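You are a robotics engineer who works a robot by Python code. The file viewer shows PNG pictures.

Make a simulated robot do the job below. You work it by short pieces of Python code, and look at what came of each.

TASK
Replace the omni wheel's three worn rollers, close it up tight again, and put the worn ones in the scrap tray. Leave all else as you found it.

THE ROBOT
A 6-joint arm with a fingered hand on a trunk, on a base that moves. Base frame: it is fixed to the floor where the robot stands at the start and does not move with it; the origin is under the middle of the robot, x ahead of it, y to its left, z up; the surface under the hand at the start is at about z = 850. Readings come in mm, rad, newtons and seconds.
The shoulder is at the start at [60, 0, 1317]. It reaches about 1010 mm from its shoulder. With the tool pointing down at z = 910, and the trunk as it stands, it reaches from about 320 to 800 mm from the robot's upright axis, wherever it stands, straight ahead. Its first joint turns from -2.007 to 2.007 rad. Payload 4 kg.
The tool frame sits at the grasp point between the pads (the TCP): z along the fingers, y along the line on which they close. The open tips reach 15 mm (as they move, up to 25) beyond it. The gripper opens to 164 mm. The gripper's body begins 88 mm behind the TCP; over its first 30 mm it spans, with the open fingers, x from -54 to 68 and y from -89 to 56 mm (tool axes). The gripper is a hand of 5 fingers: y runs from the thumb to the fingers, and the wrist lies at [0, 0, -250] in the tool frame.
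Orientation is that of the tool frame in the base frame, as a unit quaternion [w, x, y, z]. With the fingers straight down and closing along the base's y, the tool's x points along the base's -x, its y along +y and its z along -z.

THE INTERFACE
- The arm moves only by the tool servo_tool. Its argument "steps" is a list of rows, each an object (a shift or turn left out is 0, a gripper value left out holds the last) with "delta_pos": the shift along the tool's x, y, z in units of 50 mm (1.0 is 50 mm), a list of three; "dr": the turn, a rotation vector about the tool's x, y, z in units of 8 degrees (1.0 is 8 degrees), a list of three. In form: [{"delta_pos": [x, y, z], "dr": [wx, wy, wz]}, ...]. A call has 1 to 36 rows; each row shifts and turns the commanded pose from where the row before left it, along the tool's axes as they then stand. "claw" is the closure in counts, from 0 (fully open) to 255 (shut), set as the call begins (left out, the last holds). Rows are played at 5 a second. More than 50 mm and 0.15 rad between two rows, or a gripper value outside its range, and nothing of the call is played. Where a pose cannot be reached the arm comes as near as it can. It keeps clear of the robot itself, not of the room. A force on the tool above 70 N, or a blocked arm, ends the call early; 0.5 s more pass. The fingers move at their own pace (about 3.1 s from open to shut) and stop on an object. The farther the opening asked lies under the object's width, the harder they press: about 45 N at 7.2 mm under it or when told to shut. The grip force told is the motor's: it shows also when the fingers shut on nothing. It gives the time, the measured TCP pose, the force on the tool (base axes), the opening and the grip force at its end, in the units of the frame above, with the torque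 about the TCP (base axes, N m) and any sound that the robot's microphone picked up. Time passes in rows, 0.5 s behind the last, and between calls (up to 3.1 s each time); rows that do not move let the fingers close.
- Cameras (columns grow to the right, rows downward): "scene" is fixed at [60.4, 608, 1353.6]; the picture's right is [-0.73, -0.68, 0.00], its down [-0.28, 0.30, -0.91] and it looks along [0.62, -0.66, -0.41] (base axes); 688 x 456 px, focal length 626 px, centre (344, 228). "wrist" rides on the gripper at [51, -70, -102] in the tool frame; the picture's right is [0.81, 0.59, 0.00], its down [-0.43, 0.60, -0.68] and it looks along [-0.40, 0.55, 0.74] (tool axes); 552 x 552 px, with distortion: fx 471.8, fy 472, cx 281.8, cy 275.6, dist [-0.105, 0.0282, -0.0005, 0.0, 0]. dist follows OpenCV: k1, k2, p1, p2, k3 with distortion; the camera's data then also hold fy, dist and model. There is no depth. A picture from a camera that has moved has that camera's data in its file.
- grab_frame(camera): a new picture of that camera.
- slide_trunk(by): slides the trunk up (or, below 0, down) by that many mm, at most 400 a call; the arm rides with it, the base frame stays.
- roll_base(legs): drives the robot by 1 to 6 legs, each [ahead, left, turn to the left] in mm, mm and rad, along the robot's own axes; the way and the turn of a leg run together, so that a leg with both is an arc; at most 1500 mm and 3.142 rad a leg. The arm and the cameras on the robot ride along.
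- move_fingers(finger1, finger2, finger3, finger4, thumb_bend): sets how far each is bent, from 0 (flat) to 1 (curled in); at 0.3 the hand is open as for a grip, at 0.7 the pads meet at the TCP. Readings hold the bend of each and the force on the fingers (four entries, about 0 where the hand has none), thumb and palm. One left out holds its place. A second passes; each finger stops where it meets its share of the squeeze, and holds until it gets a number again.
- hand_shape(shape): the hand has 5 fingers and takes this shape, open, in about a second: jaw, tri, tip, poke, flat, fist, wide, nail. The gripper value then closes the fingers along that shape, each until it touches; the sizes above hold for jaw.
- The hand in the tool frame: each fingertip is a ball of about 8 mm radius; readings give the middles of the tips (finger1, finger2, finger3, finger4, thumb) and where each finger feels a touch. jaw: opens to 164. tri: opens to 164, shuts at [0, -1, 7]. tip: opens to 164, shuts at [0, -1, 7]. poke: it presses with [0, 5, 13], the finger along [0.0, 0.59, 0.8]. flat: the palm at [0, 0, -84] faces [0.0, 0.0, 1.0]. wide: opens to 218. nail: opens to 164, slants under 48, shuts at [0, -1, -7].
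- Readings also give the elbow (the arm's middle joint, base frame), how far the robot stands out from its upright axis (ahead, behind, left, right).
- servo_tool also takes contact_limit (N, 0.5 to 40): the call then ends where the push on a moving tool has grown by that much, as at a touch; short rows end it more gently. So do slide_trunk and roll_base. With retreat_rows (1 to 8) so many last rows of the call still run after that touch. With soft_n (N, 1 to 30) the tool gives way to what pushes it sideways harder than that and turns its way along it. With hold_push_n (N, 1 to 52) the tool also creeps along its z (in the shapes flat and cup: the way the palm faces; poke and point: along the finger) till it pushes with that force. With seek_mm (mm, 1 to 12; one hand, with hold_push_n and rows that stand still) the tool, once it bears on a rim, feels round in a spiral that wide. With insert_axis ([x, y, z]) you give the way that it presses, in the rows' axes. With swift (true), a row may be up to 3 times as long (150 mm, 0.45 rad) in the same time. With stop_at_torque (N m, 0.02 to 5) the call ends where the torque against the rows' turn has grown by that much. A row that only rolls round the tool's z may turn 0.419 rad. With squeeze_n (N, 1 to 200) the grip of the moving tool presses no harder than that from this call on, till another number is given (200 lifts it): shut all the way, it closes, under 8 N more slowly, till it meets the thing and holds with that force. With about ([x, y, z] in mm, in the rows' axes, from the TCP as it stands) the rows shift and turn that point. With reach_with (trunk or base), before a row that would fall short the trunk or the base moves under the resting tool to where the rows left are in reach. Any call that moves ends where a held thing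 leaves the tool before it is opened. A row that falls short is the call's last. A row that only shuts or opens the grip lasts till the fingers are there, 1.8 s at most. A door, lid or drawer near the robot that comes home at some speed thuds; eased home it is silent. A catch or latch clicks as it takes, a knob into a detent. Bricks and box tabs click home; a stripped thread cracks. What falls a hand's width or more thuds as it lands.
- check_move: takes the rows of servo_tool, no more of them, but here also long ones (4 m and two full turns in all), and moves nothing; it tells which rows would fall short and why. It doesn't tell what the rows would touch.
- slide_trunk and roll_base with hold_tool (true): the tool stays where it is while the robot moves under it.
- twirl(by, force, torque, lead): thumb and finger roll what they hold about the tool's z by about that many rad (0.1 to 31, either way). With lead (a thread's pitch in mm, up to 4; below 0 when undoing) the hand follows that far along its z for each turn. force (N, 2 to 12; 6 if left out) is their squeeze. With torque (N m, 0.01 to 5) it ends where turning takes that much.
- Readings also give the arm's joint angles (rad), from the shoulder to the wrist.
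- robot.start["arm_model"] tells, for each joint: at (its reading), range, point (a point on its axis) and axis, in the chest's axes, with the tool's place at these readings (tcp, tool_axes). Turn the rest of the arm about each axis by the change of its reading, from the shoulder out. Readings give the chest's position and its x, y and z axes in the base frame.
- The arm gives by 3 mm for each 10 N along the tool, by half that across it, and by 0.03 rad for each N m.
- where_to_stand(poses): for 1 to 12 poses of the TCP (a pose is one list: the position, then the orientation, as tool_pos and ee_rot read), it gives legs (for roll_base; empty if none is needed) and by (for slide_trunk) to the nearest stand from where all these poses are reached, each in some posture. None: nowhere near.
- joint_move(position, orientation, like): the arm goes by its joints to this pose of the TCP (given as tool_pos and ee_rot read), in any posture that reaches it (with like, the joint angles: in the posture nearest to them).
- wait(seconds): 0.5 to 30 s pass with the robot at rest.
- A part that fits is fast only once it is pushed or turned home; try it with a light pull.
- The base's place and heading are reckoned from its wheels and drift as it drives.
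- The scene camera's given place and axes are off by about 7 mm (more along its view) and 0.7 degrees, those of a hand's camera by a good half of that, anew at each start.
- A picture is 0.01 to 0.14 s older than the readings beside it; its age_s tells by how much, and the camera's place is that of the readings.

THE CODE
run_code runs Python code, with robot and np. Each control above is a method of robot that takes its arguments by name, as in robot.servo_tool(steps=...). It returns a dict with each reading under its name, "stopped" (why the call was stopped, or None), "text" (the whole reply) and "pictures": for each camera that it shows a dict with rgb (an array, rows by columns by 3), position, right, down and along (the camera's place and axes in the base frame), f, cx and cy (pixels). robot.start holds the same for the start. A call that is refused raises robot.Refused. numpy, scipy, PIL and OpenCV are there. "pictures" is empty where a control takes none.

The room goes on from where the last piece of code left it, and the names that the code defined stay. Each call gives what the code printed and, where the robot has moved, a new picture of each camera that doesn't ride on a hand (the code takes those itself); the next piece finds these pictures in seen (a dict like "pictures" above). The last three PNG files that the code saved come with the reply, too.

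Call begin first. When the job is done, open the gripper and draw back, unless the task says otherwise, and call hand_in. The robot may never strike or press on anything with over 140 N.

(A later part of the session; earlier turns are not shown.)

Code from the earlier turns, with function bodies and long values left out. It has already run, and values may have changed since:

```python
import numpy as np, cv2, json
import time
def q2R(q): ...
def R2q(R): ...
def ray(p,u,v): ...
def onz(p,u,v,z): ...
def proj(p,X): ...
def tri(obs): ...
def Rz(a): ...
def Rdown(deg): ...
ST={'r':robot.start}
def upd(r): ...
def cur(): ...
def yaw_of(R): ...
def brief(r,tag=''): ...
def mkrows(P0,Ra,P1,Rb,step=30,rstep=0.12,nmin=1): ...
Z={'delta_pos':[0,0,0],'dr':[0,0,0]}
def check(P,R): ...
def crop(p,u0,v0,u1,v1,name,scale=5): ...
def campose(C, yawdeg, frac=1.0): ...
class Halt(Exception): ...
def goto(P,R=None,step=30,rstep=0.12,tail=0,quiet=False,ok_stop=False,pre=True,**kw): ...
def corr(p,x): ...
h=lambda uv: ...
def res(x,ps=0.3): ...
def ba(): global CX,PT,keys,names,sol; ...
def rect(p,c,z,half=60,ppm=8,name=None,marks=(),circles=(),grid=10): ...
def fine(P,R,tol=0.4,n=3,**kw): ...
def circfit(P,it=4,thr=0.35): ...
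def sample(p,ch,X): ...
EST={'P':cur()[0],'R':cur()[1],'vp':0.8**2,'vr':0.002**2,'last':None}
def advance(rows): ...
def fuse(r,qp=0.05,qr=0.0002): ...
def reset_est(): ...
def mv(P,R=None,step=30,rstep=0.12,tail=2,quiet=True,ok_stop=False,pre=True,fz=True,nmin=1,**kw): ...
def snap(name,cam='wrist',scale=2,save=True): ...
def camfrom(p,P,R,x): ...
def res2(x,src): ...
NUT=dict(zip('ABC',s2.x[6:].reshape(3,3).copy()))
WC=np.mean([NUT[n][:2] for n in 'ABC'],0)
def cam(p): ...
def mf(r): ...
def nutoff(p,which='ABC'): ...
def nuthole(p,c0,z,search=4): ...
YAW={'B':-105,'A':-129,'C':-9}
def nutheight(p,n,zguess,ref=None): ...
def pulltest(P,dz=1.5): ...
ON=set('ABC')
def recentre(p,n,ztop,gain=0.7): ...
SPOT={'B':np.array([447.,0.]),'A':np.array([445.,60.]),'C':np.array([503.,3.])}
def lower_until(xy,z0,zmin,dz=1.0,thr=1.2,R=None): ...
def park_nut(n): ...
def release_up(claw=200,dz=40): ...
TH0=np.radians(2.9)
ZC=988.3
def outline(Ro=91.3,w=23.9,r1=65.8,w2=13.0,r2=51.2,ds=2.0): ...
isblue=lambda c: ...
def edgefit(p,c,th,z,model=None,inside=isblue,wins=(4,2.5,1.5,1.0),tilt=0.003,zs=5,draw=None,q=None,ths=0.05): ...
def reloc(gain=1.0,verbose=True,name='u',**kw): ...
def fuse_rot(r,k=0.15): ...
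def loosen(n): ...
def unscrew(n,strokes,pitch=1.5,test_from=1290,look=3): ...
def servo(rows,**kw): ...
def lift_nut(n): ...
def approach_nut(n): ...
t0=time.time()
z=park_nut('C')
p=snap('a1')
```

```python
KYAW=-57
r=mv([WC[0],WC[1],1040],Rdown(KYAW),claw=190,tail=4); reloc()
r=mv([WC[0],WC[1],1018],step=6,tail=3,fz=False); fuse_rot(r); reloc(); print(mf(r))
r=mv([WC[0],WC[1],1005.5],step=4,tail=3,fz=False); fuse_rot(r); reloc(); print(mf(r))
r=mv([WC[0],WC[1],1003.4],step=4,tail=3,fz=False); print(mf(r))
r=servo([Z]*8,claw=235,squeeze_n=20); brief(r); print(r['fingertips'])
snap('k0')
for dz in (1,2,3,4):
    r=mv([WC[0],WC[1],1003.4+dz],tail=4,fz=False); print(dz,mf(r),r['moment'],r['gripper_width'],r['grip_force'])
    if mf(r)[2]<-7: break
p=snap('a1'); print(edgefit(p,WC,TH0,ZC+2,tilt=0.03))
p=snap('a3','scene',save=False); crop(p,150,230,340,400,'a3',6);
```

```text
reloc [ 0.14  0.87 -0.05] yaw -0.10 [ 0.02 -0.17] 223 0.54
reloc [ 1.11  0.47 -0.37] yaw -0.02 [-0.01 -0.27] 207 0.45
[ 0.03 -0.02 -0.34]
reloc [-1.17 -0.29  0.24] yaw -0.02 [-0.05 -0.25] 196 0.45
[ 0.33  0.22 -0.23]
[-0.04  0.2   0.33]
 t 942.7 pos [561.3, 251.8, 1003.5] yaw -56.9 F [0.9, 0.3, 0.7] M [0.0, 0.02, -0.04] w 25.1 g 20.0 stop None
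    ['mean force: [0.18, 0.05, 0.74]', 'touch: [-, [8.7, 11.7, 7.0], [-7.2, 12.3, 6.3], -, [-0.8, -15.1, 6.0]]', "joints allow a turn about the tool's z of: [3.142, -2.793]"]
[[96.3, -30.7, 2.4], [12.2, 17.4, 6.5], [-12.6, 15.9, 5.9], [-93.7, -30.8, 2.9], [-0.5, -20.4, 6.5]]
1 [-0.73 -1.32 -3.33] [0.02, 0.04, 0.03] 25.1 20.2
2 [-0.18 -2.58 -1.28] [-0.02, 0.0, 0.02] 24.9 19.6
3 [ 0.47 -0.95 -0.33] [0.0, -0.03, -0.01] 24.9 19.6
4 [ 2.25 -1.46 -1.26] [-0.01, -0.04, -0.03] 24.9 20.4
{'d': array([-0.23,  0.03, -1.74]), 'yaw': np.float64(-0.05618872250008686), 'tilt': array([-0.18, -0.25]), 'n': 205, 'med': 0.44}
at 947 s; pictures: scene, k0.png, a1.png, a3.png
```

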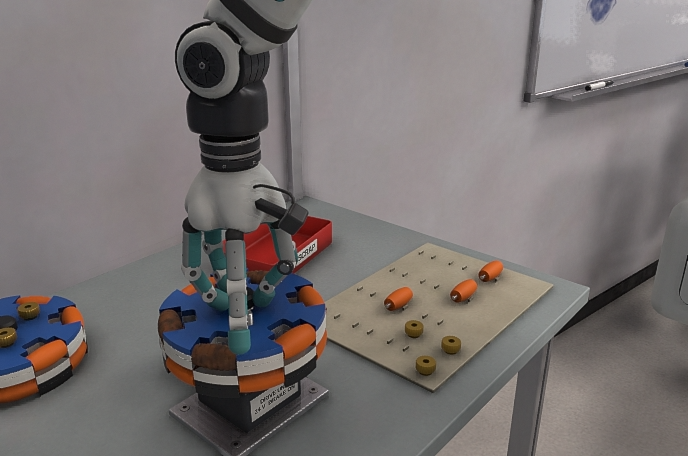

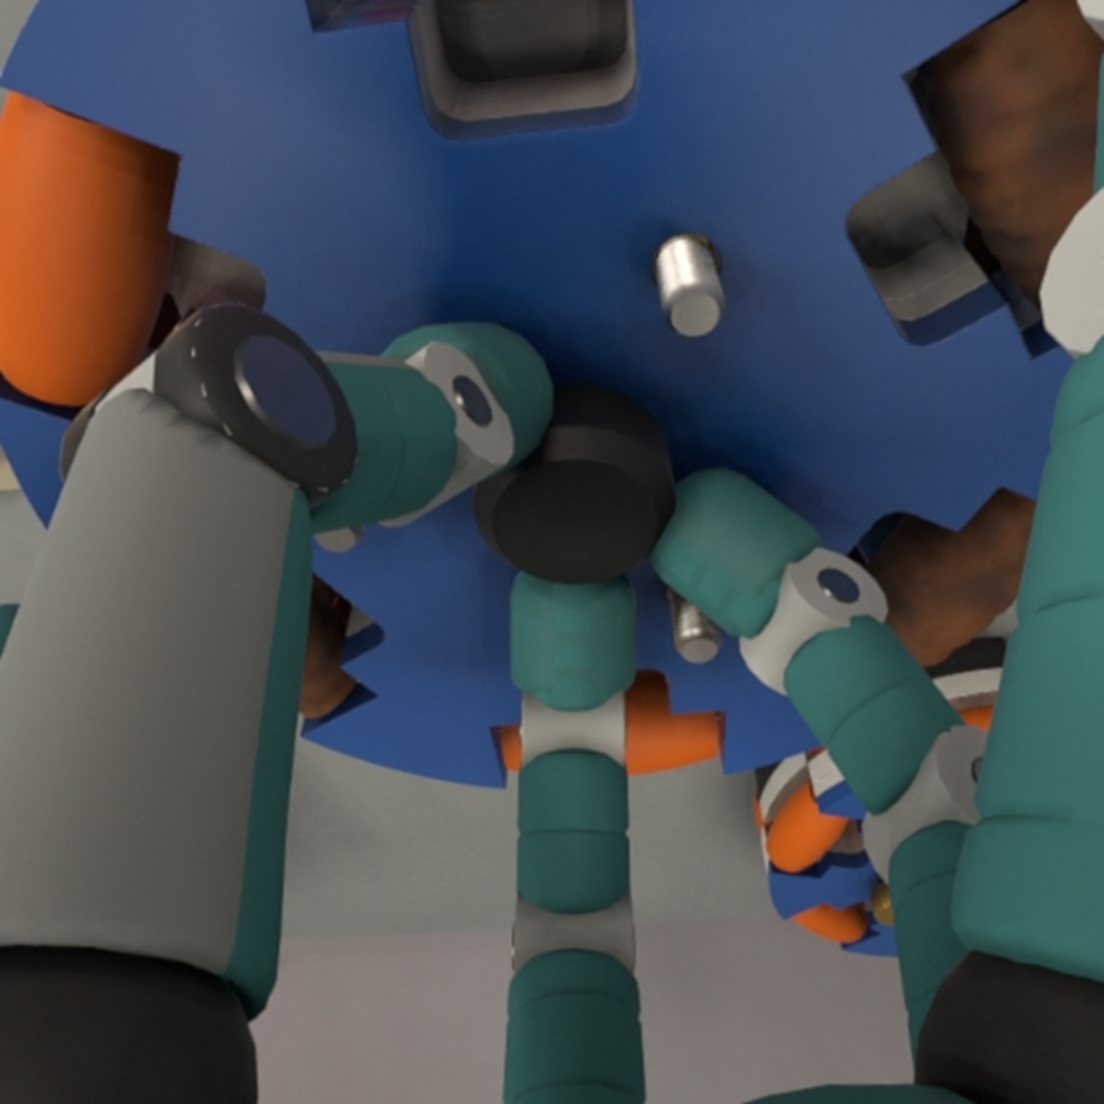

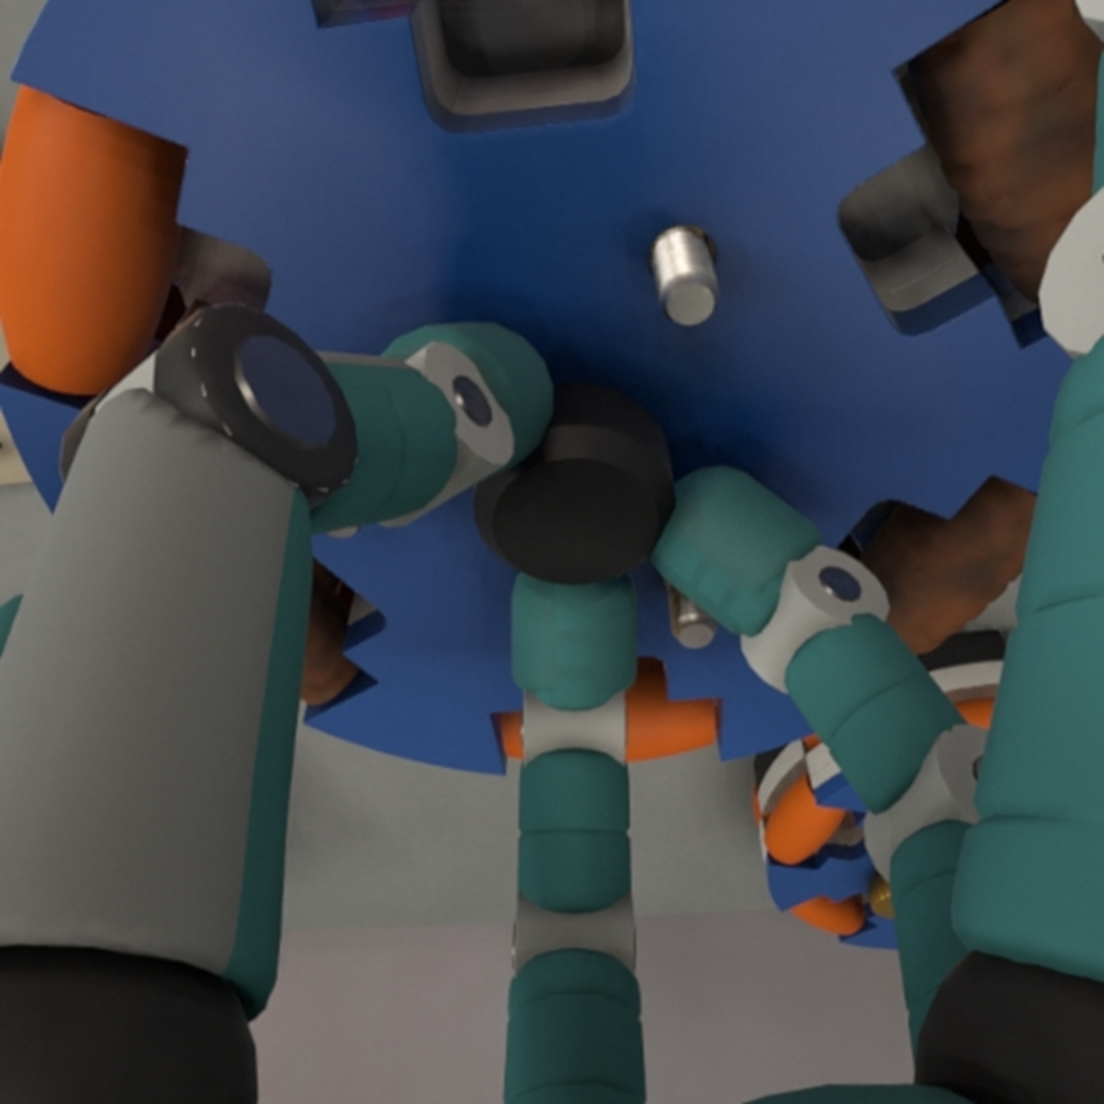

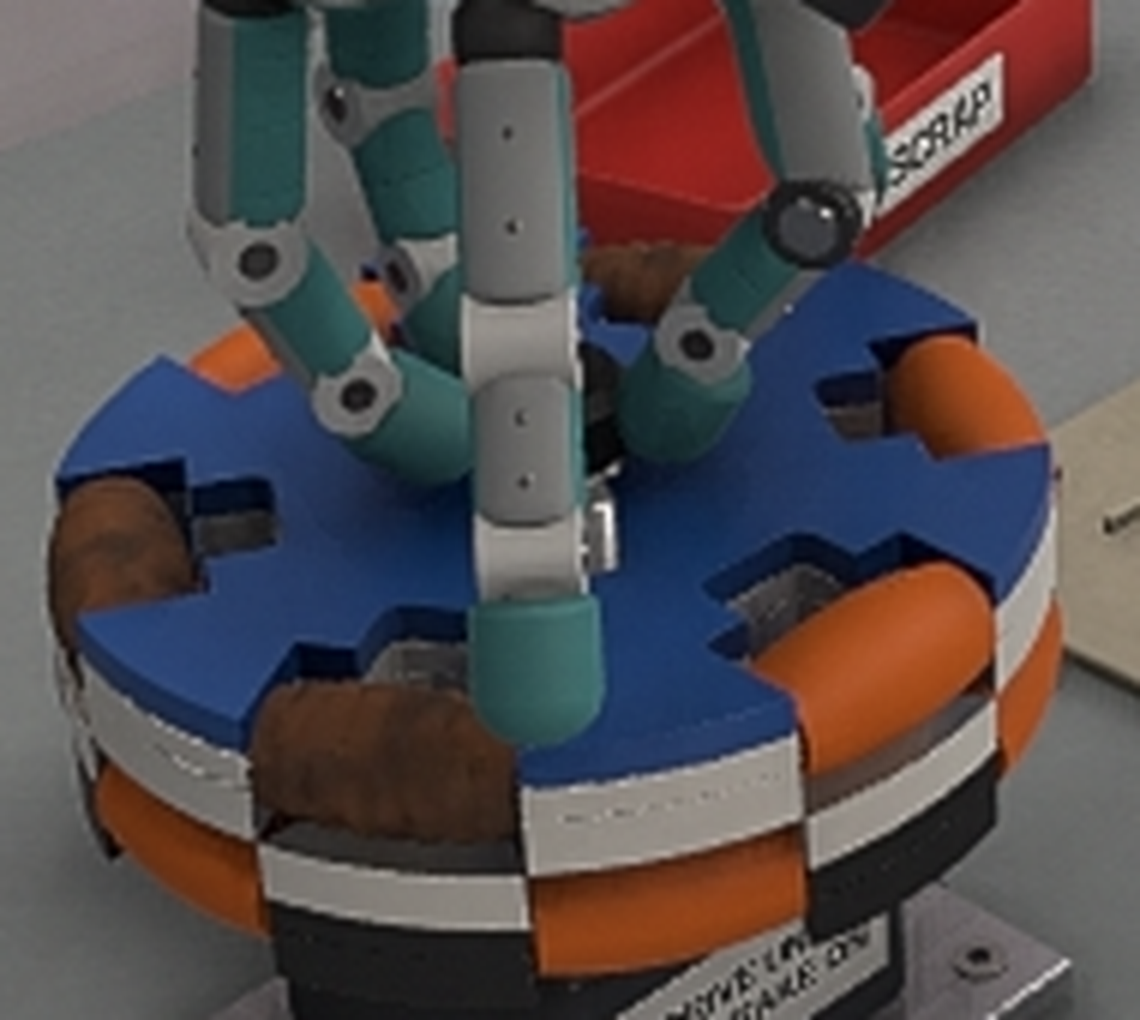

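```python
for dz in (6,8,11,14,18,24):
    r=mv([WC[0],WC[1],1003.4+dz],step=2,tail=3,fz=False); print(dz,mf(r),r['moment'],r['gripper_width'],r['grip_force'])
    if mf(r)[2]<-7: raise Halt('pull')
r=mv([WC[0],WC[1],1050],step=6,tail=3,fz=False); print(mf(r))
reloc(); p=snap('a1')
p=snap('a3','scene',save=False); crop(p,170,210,320,360,'a3',7);
```

```text
6 [-0.38 -0.07 -0.33] [-0.01, 0.05, -0.02] 24.9 19.9
8 [0.1  0.22 0.37] [0.02, -0.01, 0.04] 24.9 20.0
11 [ 0.18 -0.15 -0.11] [-0.02, 0.01, -0.01] 24.9 19.8
14 [ 0.11 -0.07 -0.13] [0.0, 0.01, -0.01] 24.9 19.7
18 [-0.06  0.27 -0.16] [0.0, 0.01, -0.01] 24.9 20.0
24 [-0.1  -0.29 -0.25] [-0.01, 0.0, 0.0] 24.9 20.6
[-0.01 -0.37 -0.34]
reloc [ 0.18 -0.19 -0.84] yaw 0.01 [-0.06 -0.09] 213 0.43
at 956 s; pictures: scene, a1.png, a3.png
```

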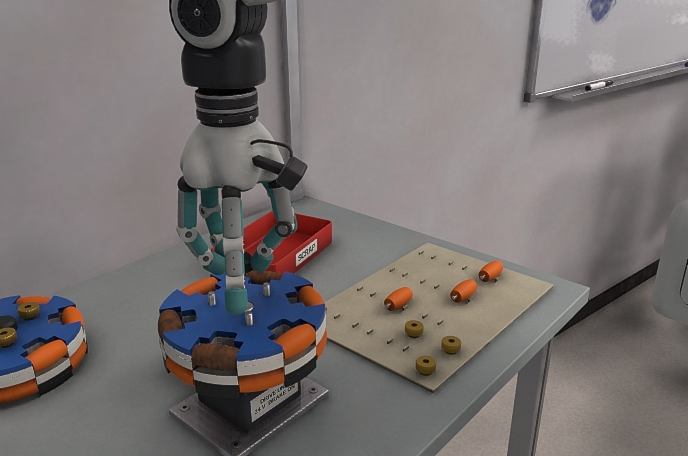

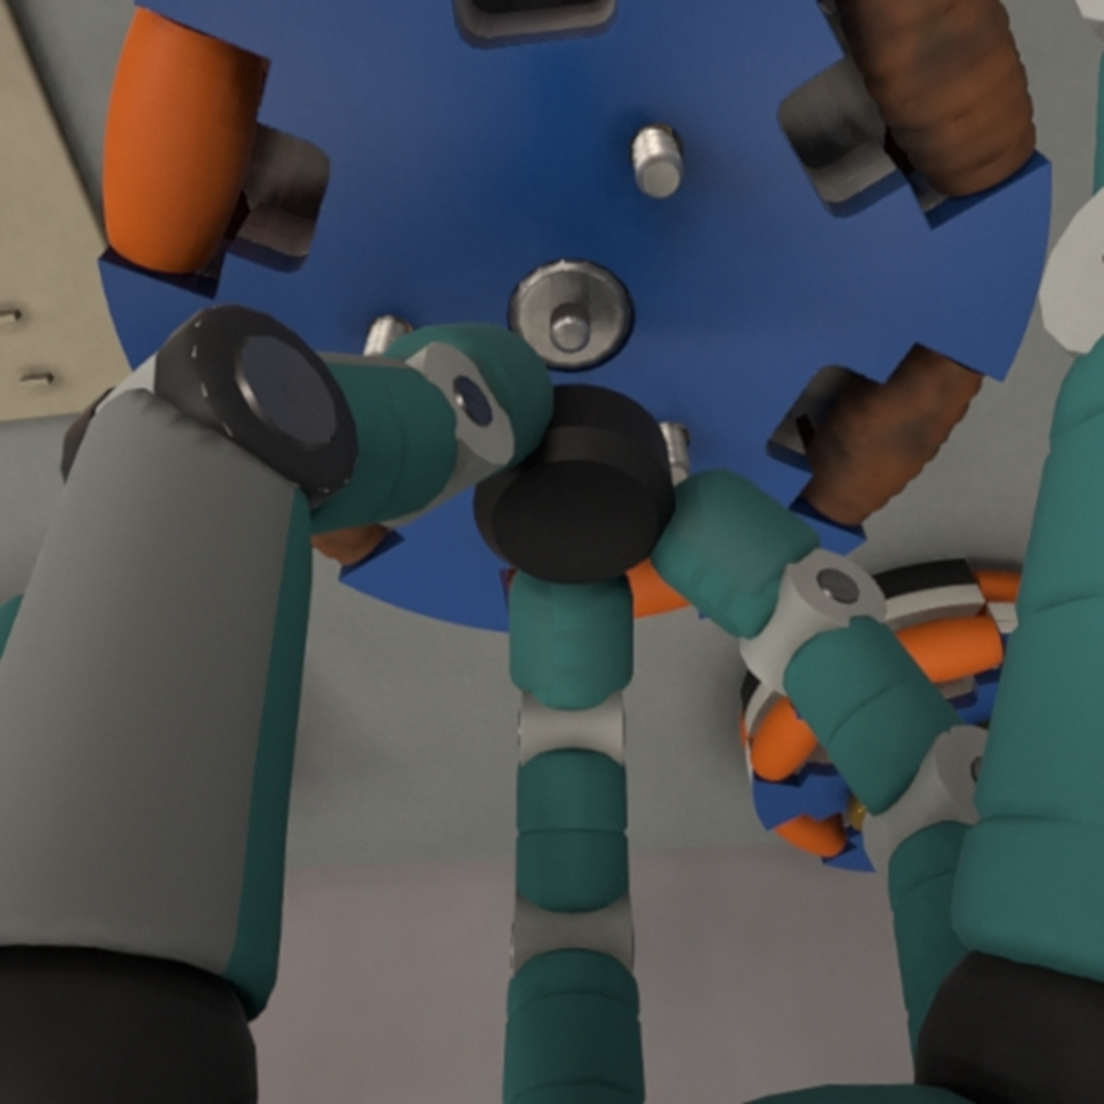

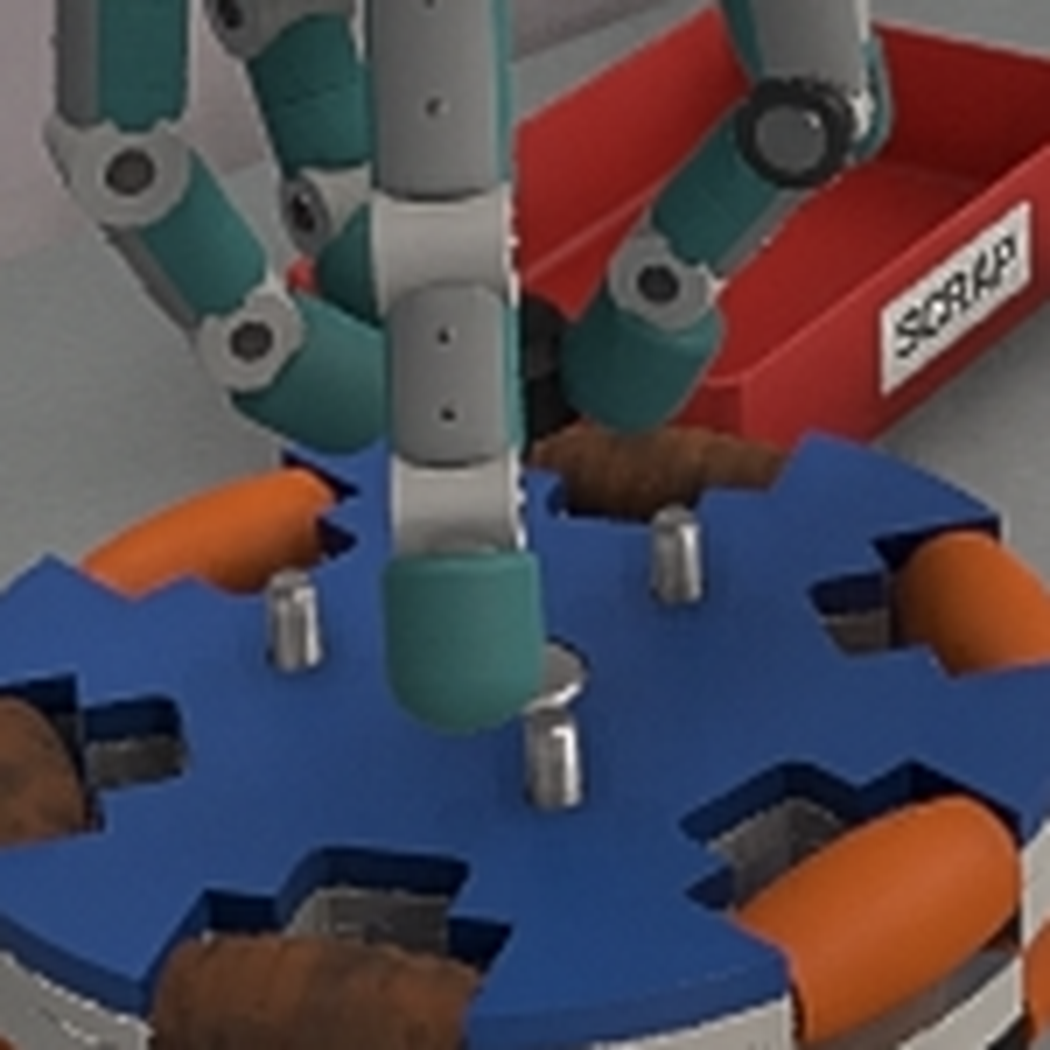

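```python
SPOT['K']=np.array([452.,-62.])
r=mv(np.r_[SPOT['K'],1060],Rdown(-90),step=25)
r=mv(np.r_[SPOT['K'],900],step=25)
z,r=lower_until(SPOT['K'],874,866); assert z
snap('k1',save=False)
release_up(claw=195); snap('a2')
r=mv(np.r_[EST['P'][:2],1060]); r=mv([WC[0]+15,WC[1]-30,1035],Rdown(-140),claw=120,tail=3)
reloc(); p=snap('a1'); rect(p,WC,ZC,50,10,'a3',circles=[(WC,11)]);
```

```text
touch at z 870.0 [-0.36  0.1   1.3 ] [450.7, -62.6, 871.1]
reloc [-0.18  0.34 -0.54] yaw 0.03 [-0.11 -0.21] 209 0.43
at 979 s; pictures: scene, a2.png, a1.png, a3.png
```

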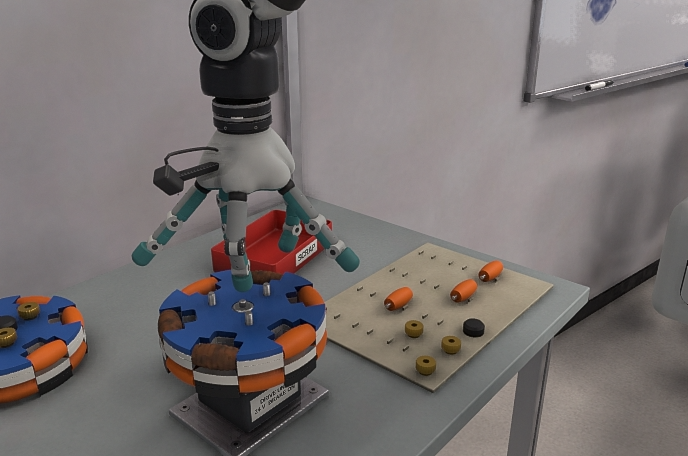

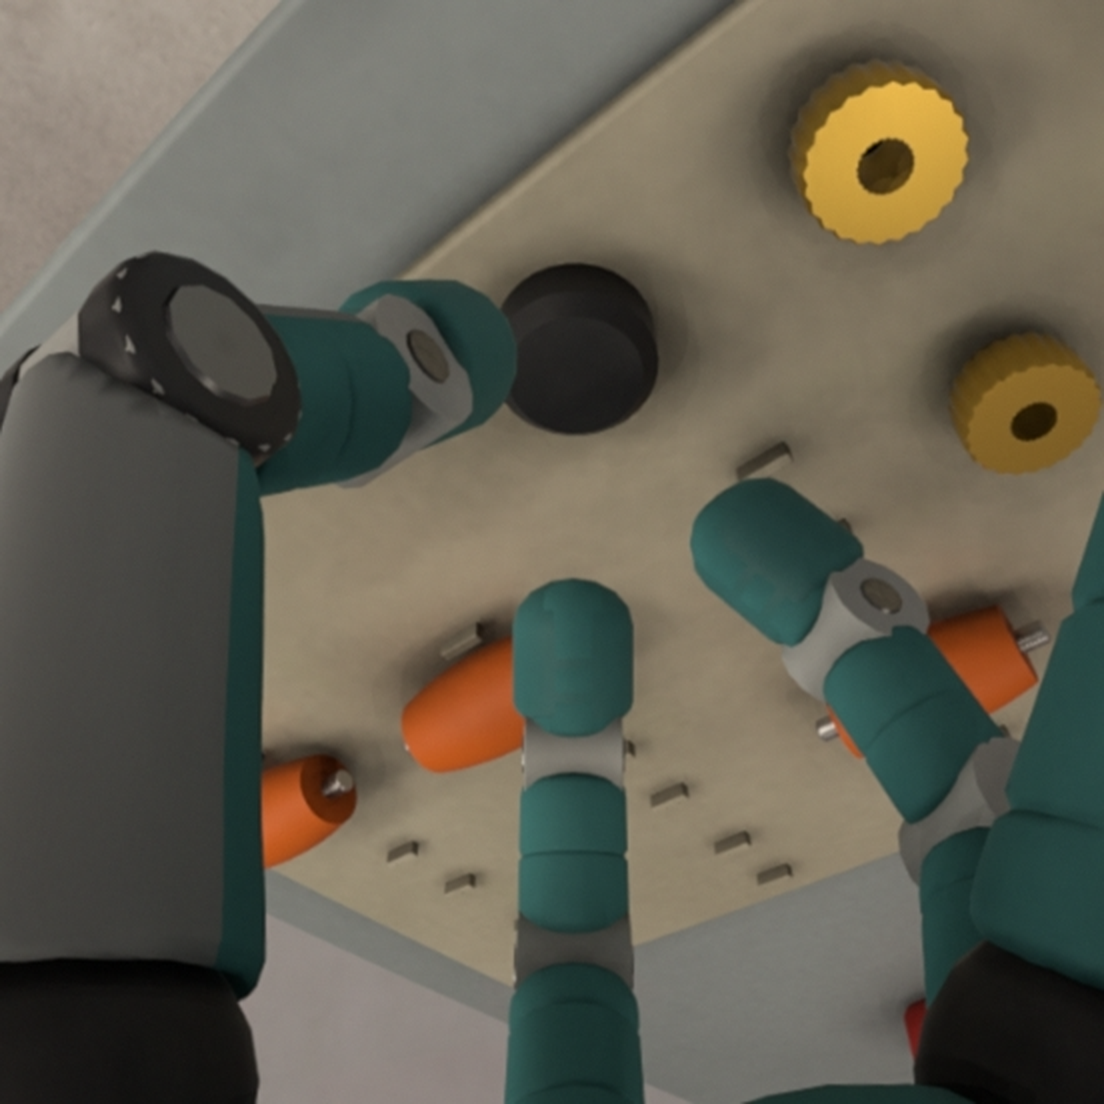

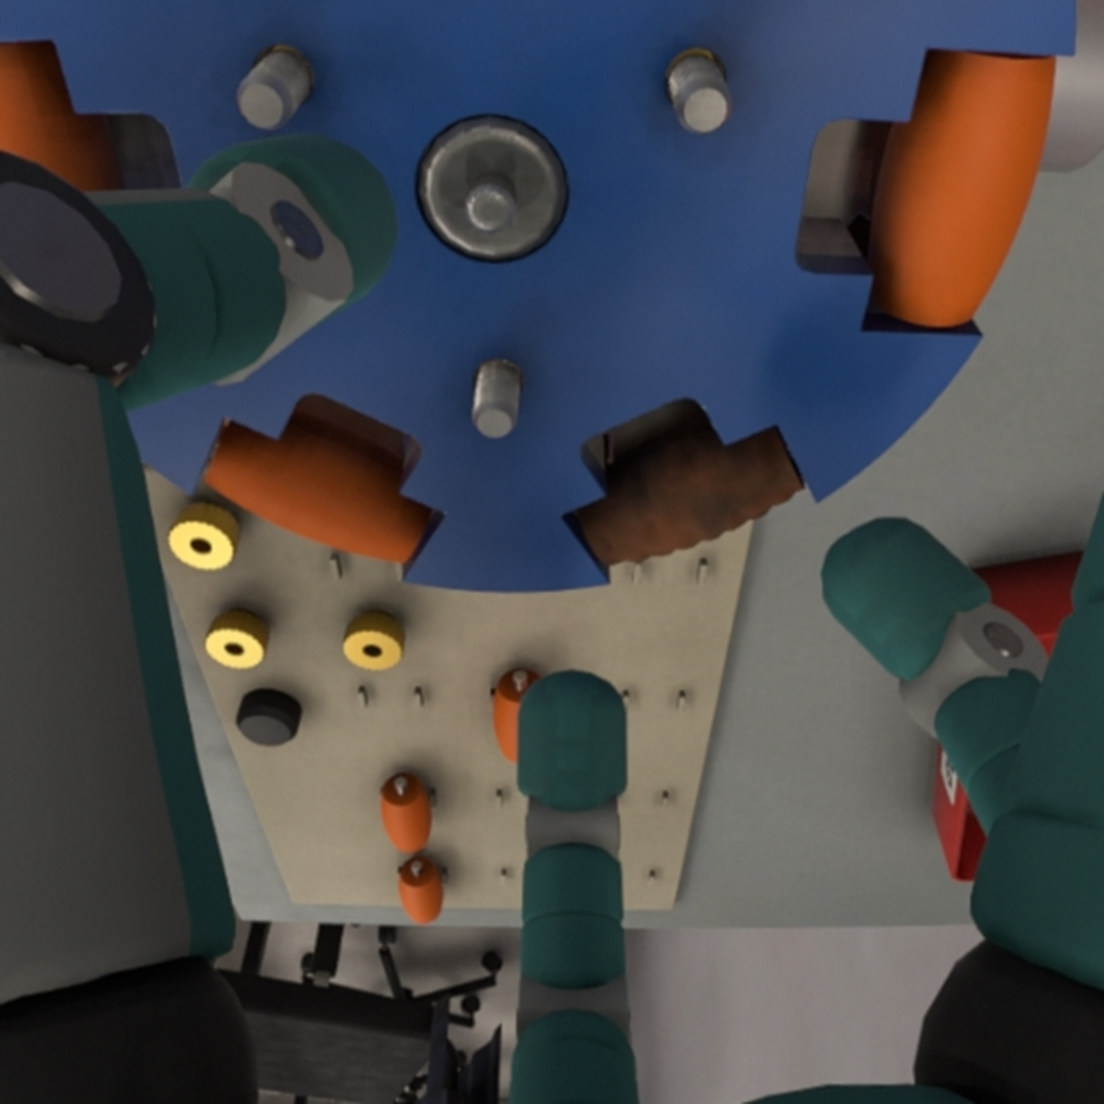

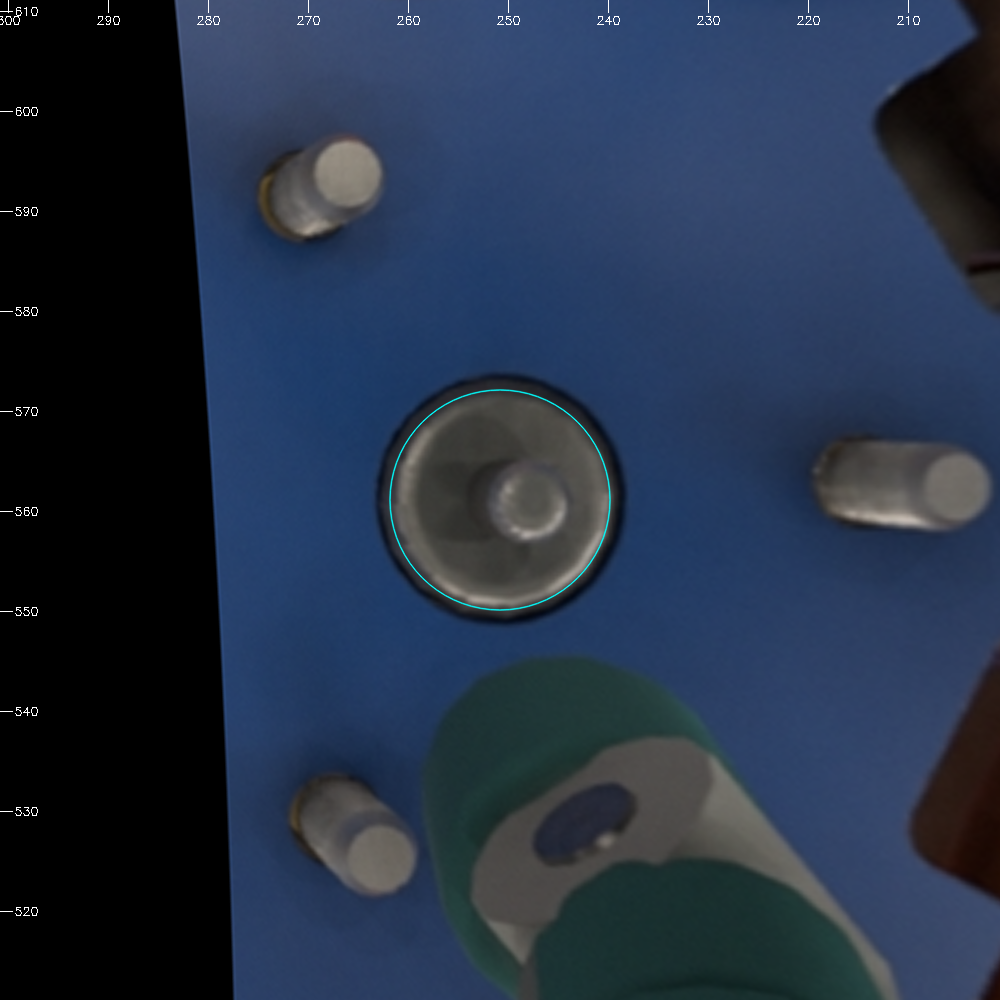

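```python
CY=np.degrees(TH0)+30   # yaw for the cover grip: thumb in notch 5
def covP(s,z,c=None,yaw=None):
    c=WC if c is None else c; a=np.radians((CY if yaw is None else yaw)+90); return np.r_[c[0]+s*np.cos(a),c[1]+s*np.sin(a),z]
def tips_base(r,which=(0,1,2,3,4)):
    return (EST['R']@np.array(r['fingertips']).T).T+EST['P']
def polar(X,c=None):
    d=X[:,:2]-(WC if c is None else c); return np.c_[np.hypot(*d.T),np.degrees(np.arctan2(d[:,1],d[:,0]))%360,X[:,2]]
r=mv([WC[0],WC[1],1050],Rdown(-55),claw=18)
r=mv(covP(23.7,1040),Rdown(CY),tail=4); fuse_rot(r); reloc()
T=[]
for z in (1030,1020,1012):
    r=mv(covP(23.7,z),step=6,tail=3,fz=False); fuse_rot(r); reloc(); T.append(r['fingertips'])
print(r['gripper_width'],np.mean(T,0)); print(polar(tips_base(r)))
snap('a1'); p=snap('a3','scene',save=False); crop(p,140,200,350,400,'a3',5);
```

```text
reloc [-0.62 -1.42  0.54] yaw 0.16 [ 0.14 -0.  ] 245 0.38
reloc [ 0.25  0.61 -0.48] yaw 0.09 [0.15 0.01] 245 0.36
reloc [-0.27 -0.08  0.26] yaw 0.07 [0.15 0.02] 239 0.41
reloc [-0.09 -0.08 -0.95] yaw 0.09 [0.19 0.08] 225 0.39
150.4 [[ 112.3  -36.1   -9.8]
 [  49.    68.5    7.6]
 [ -48.6   67.3    6.1]
 [-111.4  -35.8   -9.6]
 [  -0.4  -83.6    5.9]]
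[[ 112.88  219.03 1022.84]
 [ 104.38  150.68 1005.28]
 [ 103.21   94.59 1006.65]
 [ 112.15   26.55 1022.34]
 [  59.89  303.19 1007.02]]
at 989 s; pictures: scene, a1.png, a3.png
```

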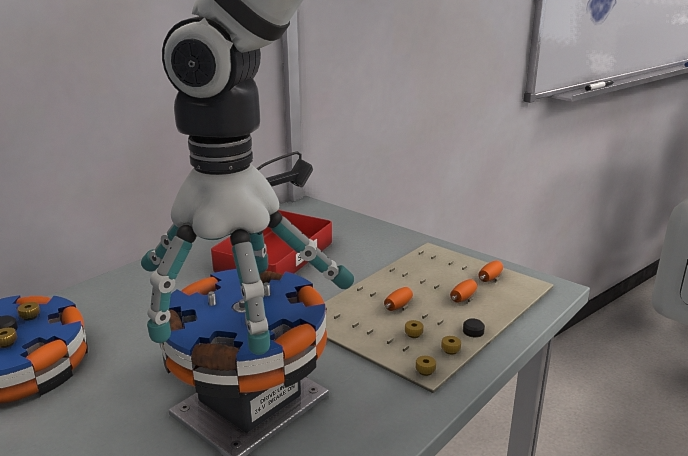

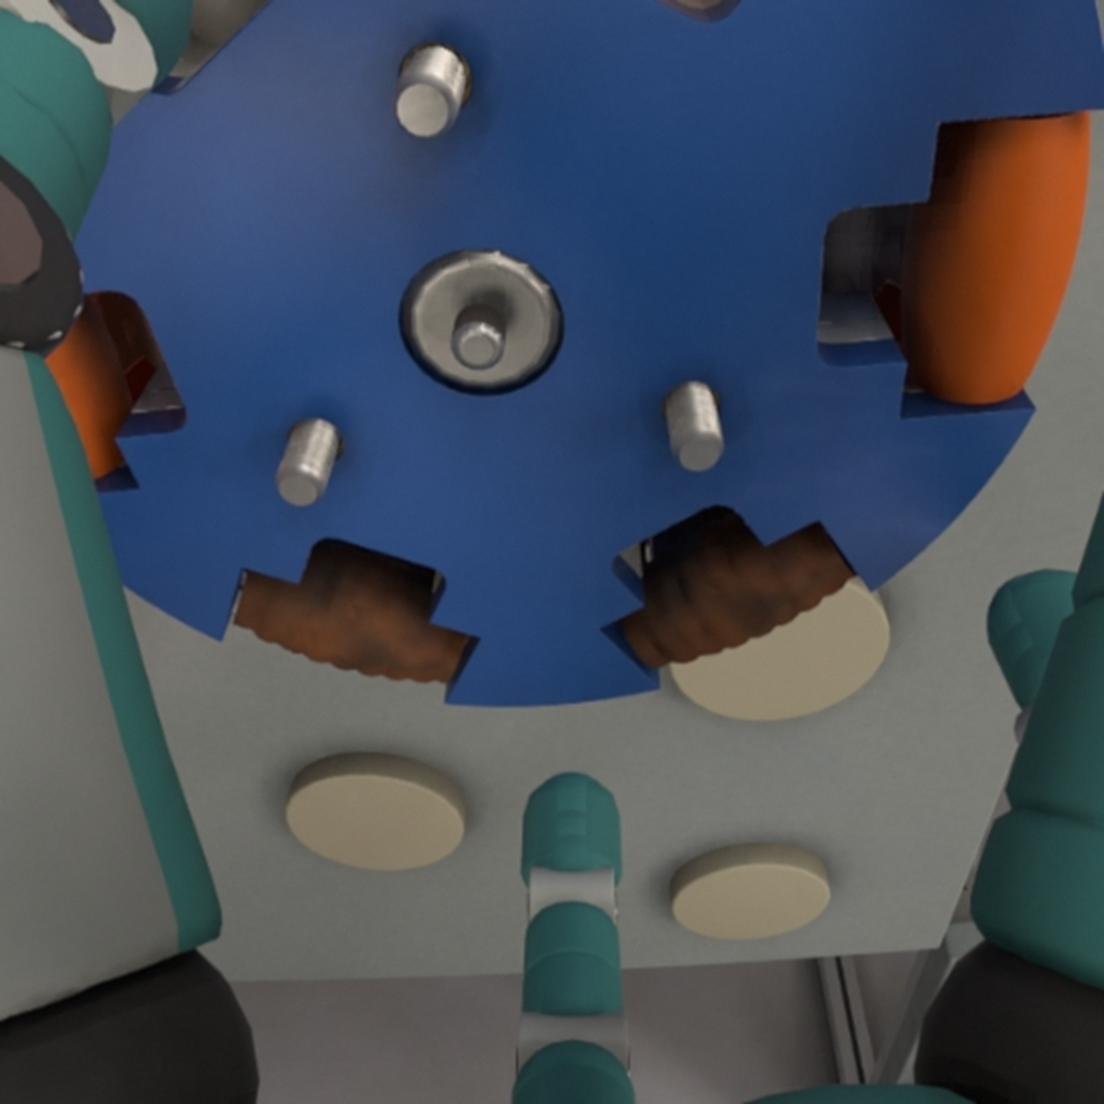

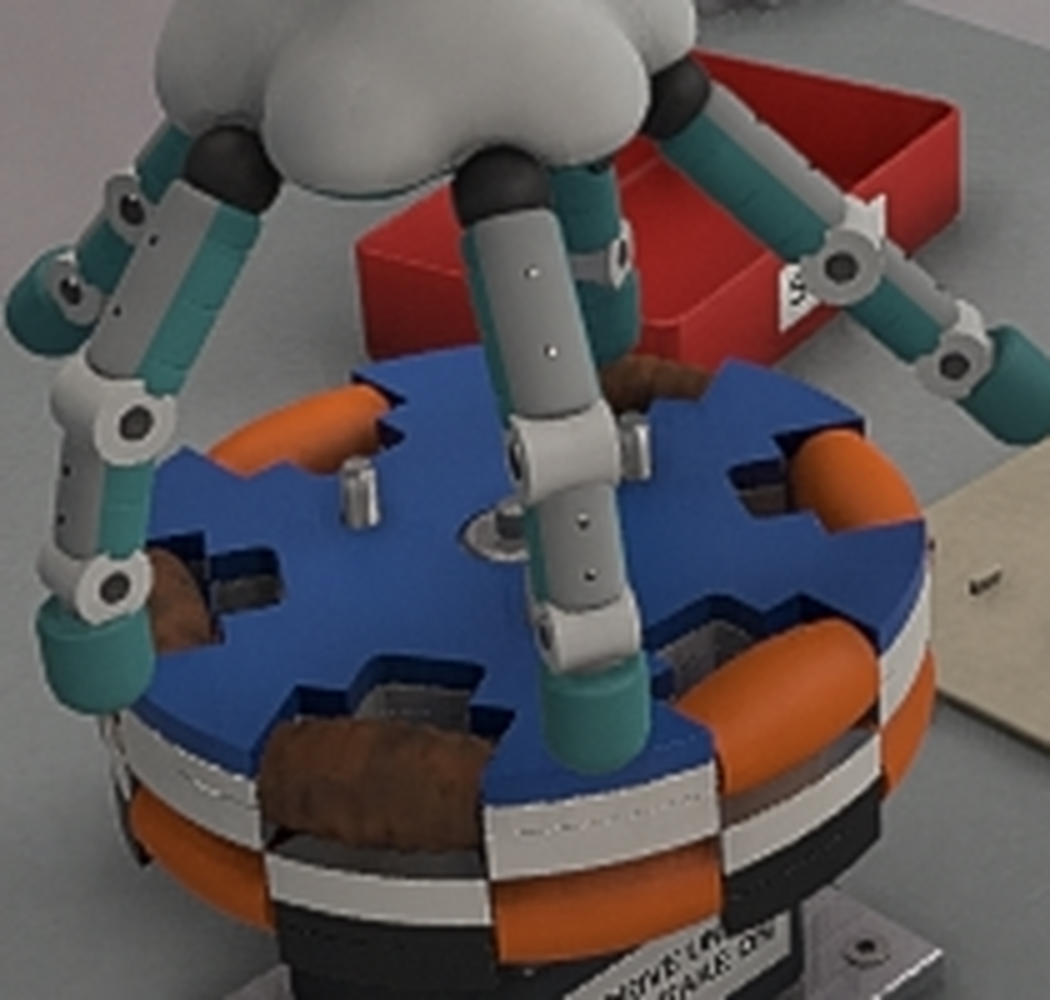

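```python
for z in (1004,1000,997,995,993.3,991.8):
    r=mv(covP(23.2,z),step=3,tail=3,fz=False); print(z,mf(r),r['finger forces'],r.get('touch'))
    if z in (1004,997): reloc()
    if np.linalg.norm(mf(r))>3: break
reloc(); print(polar(tips_base(r)))
snap('a1'); p=snap('a3','scene',save=False); crop(p,140,200,350,400,'a3',5);
```

```text
1004 [-0.33 -0.18 -0.05] [0.1, 0.0, 0.1, 0.0, 0.0, 0.0] None
reloc [ 0.34 -0.38  0.09] yaw 0.05 [0.18 0.09] 220 0.38
1000 [ 0.07  0.14 -0.17] [0.0, 0.1, 0.0, 0.0, 0.0, 0.0] None
997 [-0.08 -0.06  0.26] [0.1, 0.1, 0.0, 0.1, 0.1, 0.0] None
reloc [0.07 0.55 0.1 ] yaw -0.02 [0.19 0.06] 215 0.39
995 [ 0.42 -0.5   0.03] [0.0, 0.0, 0.1, 0.0, 0.0, 0.0] None
993.3 [0.02 0.06 0.26] [0.0, 0.0, 0.0, 0.1, 0.0, 0.0] None
991.8 [ 0.17 -0.15  0.06] [0.0, 0.0, 0.1, 0.0, 0.0, 0.0] None
reloc [-0.17  0.25 -0.67] yaw 0.01 [0.19 0.08] 210 0.41
[[ 113.12  219.41 1002.35]
 [ 103.73  150.94  984.79]
 [ 102.42   94.43  986.17]
 [ 112.1    26.1  1001.86]
 [  60.71  303.02  986.54]]
at 995 s; pictures: scene, a1.png, a3.png
```

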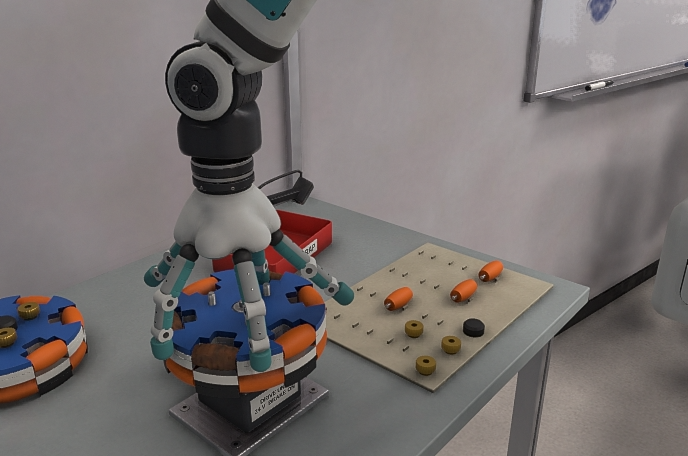

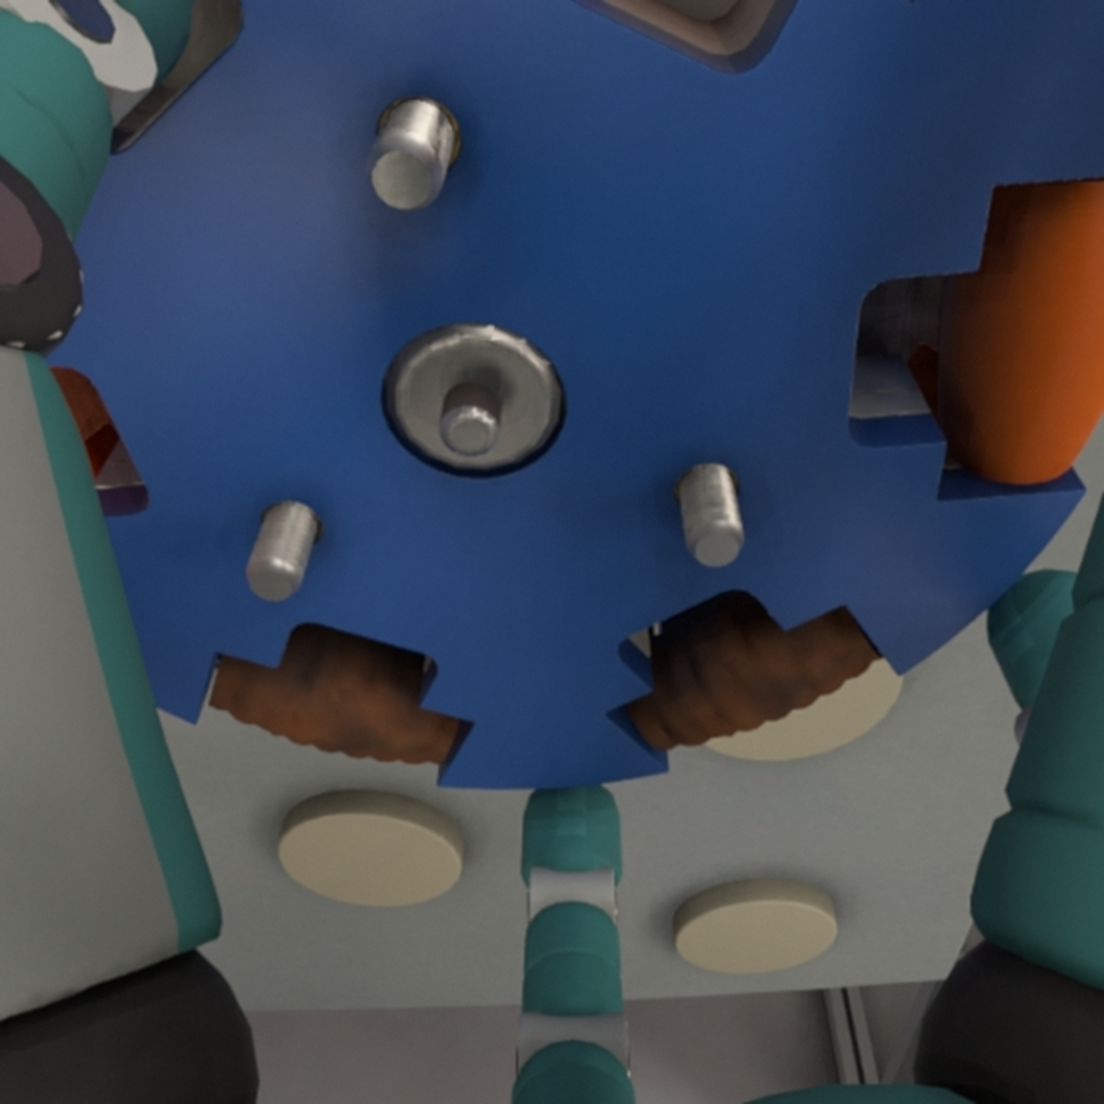

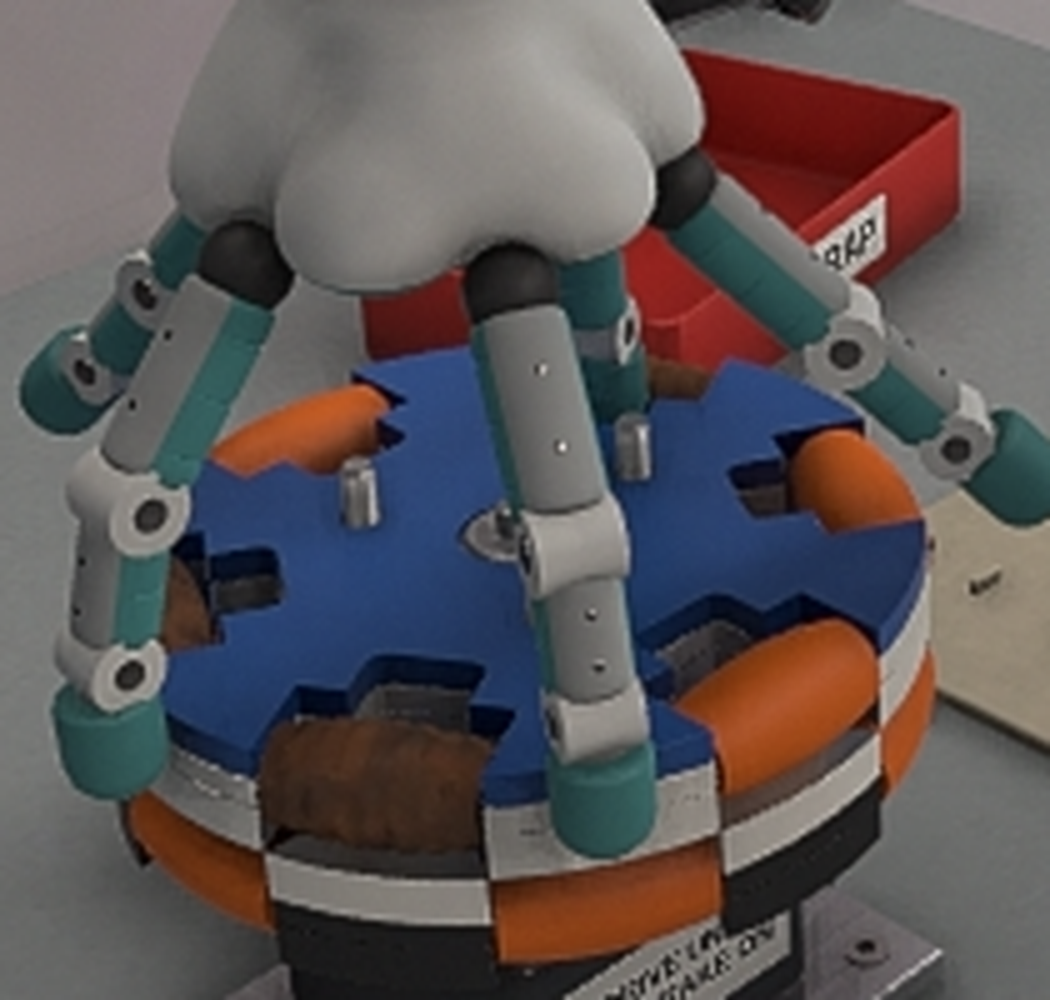

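```python
r=mv(covP(21.9,991.6),tail=8,fz=False,claw=48,squeeze_n=15); print(r['text'])
print(polar(tips_base(r)))
```

```text
time: 996.8
tool_pos: [548.9, 269.1, 991.7]
ee_rot: [0.0, -0.281, 0.96, -0.001]
contact_force: [-2.1, -1.0, 0.9]
mean force: [-0.98, -0.26, 1.21]
moment: [0.04, -0.01, -0.06]
gripper_width: 145.7
grip_force: 14.9
shape: tip
bend: [0.21, 0.36, 0.35, 0.19, 0.34]
finger forces: [2.0, 7.5, 8.8, 1.7, 13.2, 0.1]
fingertips: [[96.4, -31.0, 1.8], [46.1, 63.1, 6.1], [-46.2, 63.8, 6.9], [-98.6, -31.3, 1.1], [0.6, -78.2, 7.0]]
touch: [[90.1, -29.8, 4.2], [44.1, 57.9, 6.6], [-44.8, 58.6, 7.3], [-92.4, -31.2, 3.9], [-0.7, -73.6, 7.1]]
joint angles: [-0.501, 0.785, 0.0, 1.693, 0.0, 0.66, -1.639]
elbow: [305.0, 131.5, 1537.8]
joints allow a turn about the tool's z of: [4.538, -1.222]
trunk travel left (down, up): [-845.0, 145.0]
robot x, y, heading: [1.8, 1.5, 0.001]
stands out: [662.0, 308.0, 362.0, 308.0]
chest position: [2.6, 3.0, 1316.8]
chest axes: [[1.0, 0.0, -0.0014], [0.0, 1.0, -0.0018], [0.0014, 0.0018, 1.0]]
[[ 96.9  218.1  989.86]
 [ 96.73 151.23 985.43]
 [ 97.32  94.42 984.5 ]
 [ 98.97  27.26 990.3 ]
 [ 56.31 302.02 984.57]]
at 997 s; pictures: scene
```

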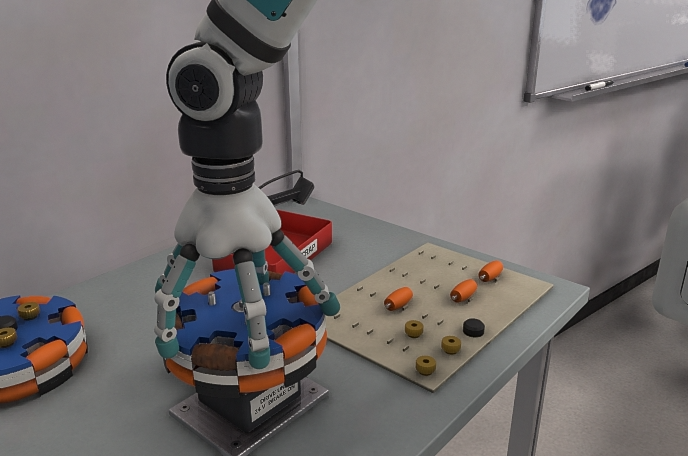

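```python
def covfit(p,z,c=None,th=None,**kw):
    return edgefit(p,WC if c is None else c,TH0 if th is None else th,z,tilt=0.03,**kw)
p=snap('cv0',save=False); print(covfit(p,ZC))
for dz in (1,2,3.5,5,7,10,13,16,20):
    r=mv(covP(21.9,991.6+dz),step=2,tail=3,fz=False); print(dz,mf(r),r['moment'],r['finger forces'])
    if dz in (2,5,10,20): p=snap('u',save=False); print('   ',covfit(p,ZC+dz))
    if mf(r)[2]<-9: break
snap('a1'); p=snap('a3','scene',save=False); crop(p,140,200,350,400,'a3',5);
```

```text
{'d': array([ 0.83,  0.14, -0.68]), 'yaw': np.float64(0.13519253650179447), 'tilt': array([ 0.23, -0.03]), 'n': 180, 'med': 0.31}
1 [-1.55 -0.82 -0.37] [0.03, 0.03, -0.09] [2.6, 7.5, 9.3, 2.7, 13.2, 0.0]
2 [-1.83 -0.97 -0.54] [0.08, 0.06, -0.04] [3.3, 7.4, 9.1, 3.2, 13.4, 0.0]
    {'d': array([ 0.95, -0.06, -0.79]), 'yaw': np.float64(0.00407912347783774), 'tilt': array([ 0.2, -0. ]), 'n': 183, 'med': 0.33}
3.5 [-1.65 -1.04 -1.95] [0.02, 0.03, -0.05] [2.5, 7.5, 8.9, 3.2, 13.6, 0.0]
5 [-1.87 -1.42 -2.34] [0.02, 0.08, -0.05] [2.6, 7.5, 9.0, 3.2, 13.7, 0.0]
    {'d': array([ 0.95, -0.08, -0.74]), 'yaw': np.float64(-0.06295748947245748), 'tilt': array([0.15, 0.04]), 'n': 185, 'med': 0.42}
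7 [-1.93 -1.65 -2.28] [0.03, 0.07, -0.04] [3.2, 7.3, 8.8, 3.3, 13.7, 0.0]
10 [-1.94 -1.5  -2.31] [0.02, 0.06, -0.02] [3.0, 7.3, 8.7, 3.2, 13.8, 0.0]
    {'d': array([ 0.98, -0.14, -0.94]), 'yaw': np.float64(-0.04546787356788283), 'tilt': array([ 0.21, -0.1 ]), 'n': 172, 'med': 0.42}
13 [-2.06 -1.91 -2.35] [0.0, 0.04, -0.05] [2.9, 7.3, 8.5, 3.1, 13.6, 0.0]
16 [-1.79 -1.6  -2.29] [0.0, 0.03, -0.04] [3.0, 7.2, 8.6, 3.1, 13.7, 0.0]
20 [-2.23 -1.1  -2.45] [0.0, 0.03, -0.03] [3.0, 7.5, 8.9, 3.2, 13.8, 0.1]
    {'d': array([ 1.45, -0.15, -0.99]), 'yaw': np.float64(0.15216903816410288), 'tilt': array([0.15, 0.49]), 'n': 165, 'med': 0.5}
at 1007 s; pictures: scene, a1.png, a3.png
```

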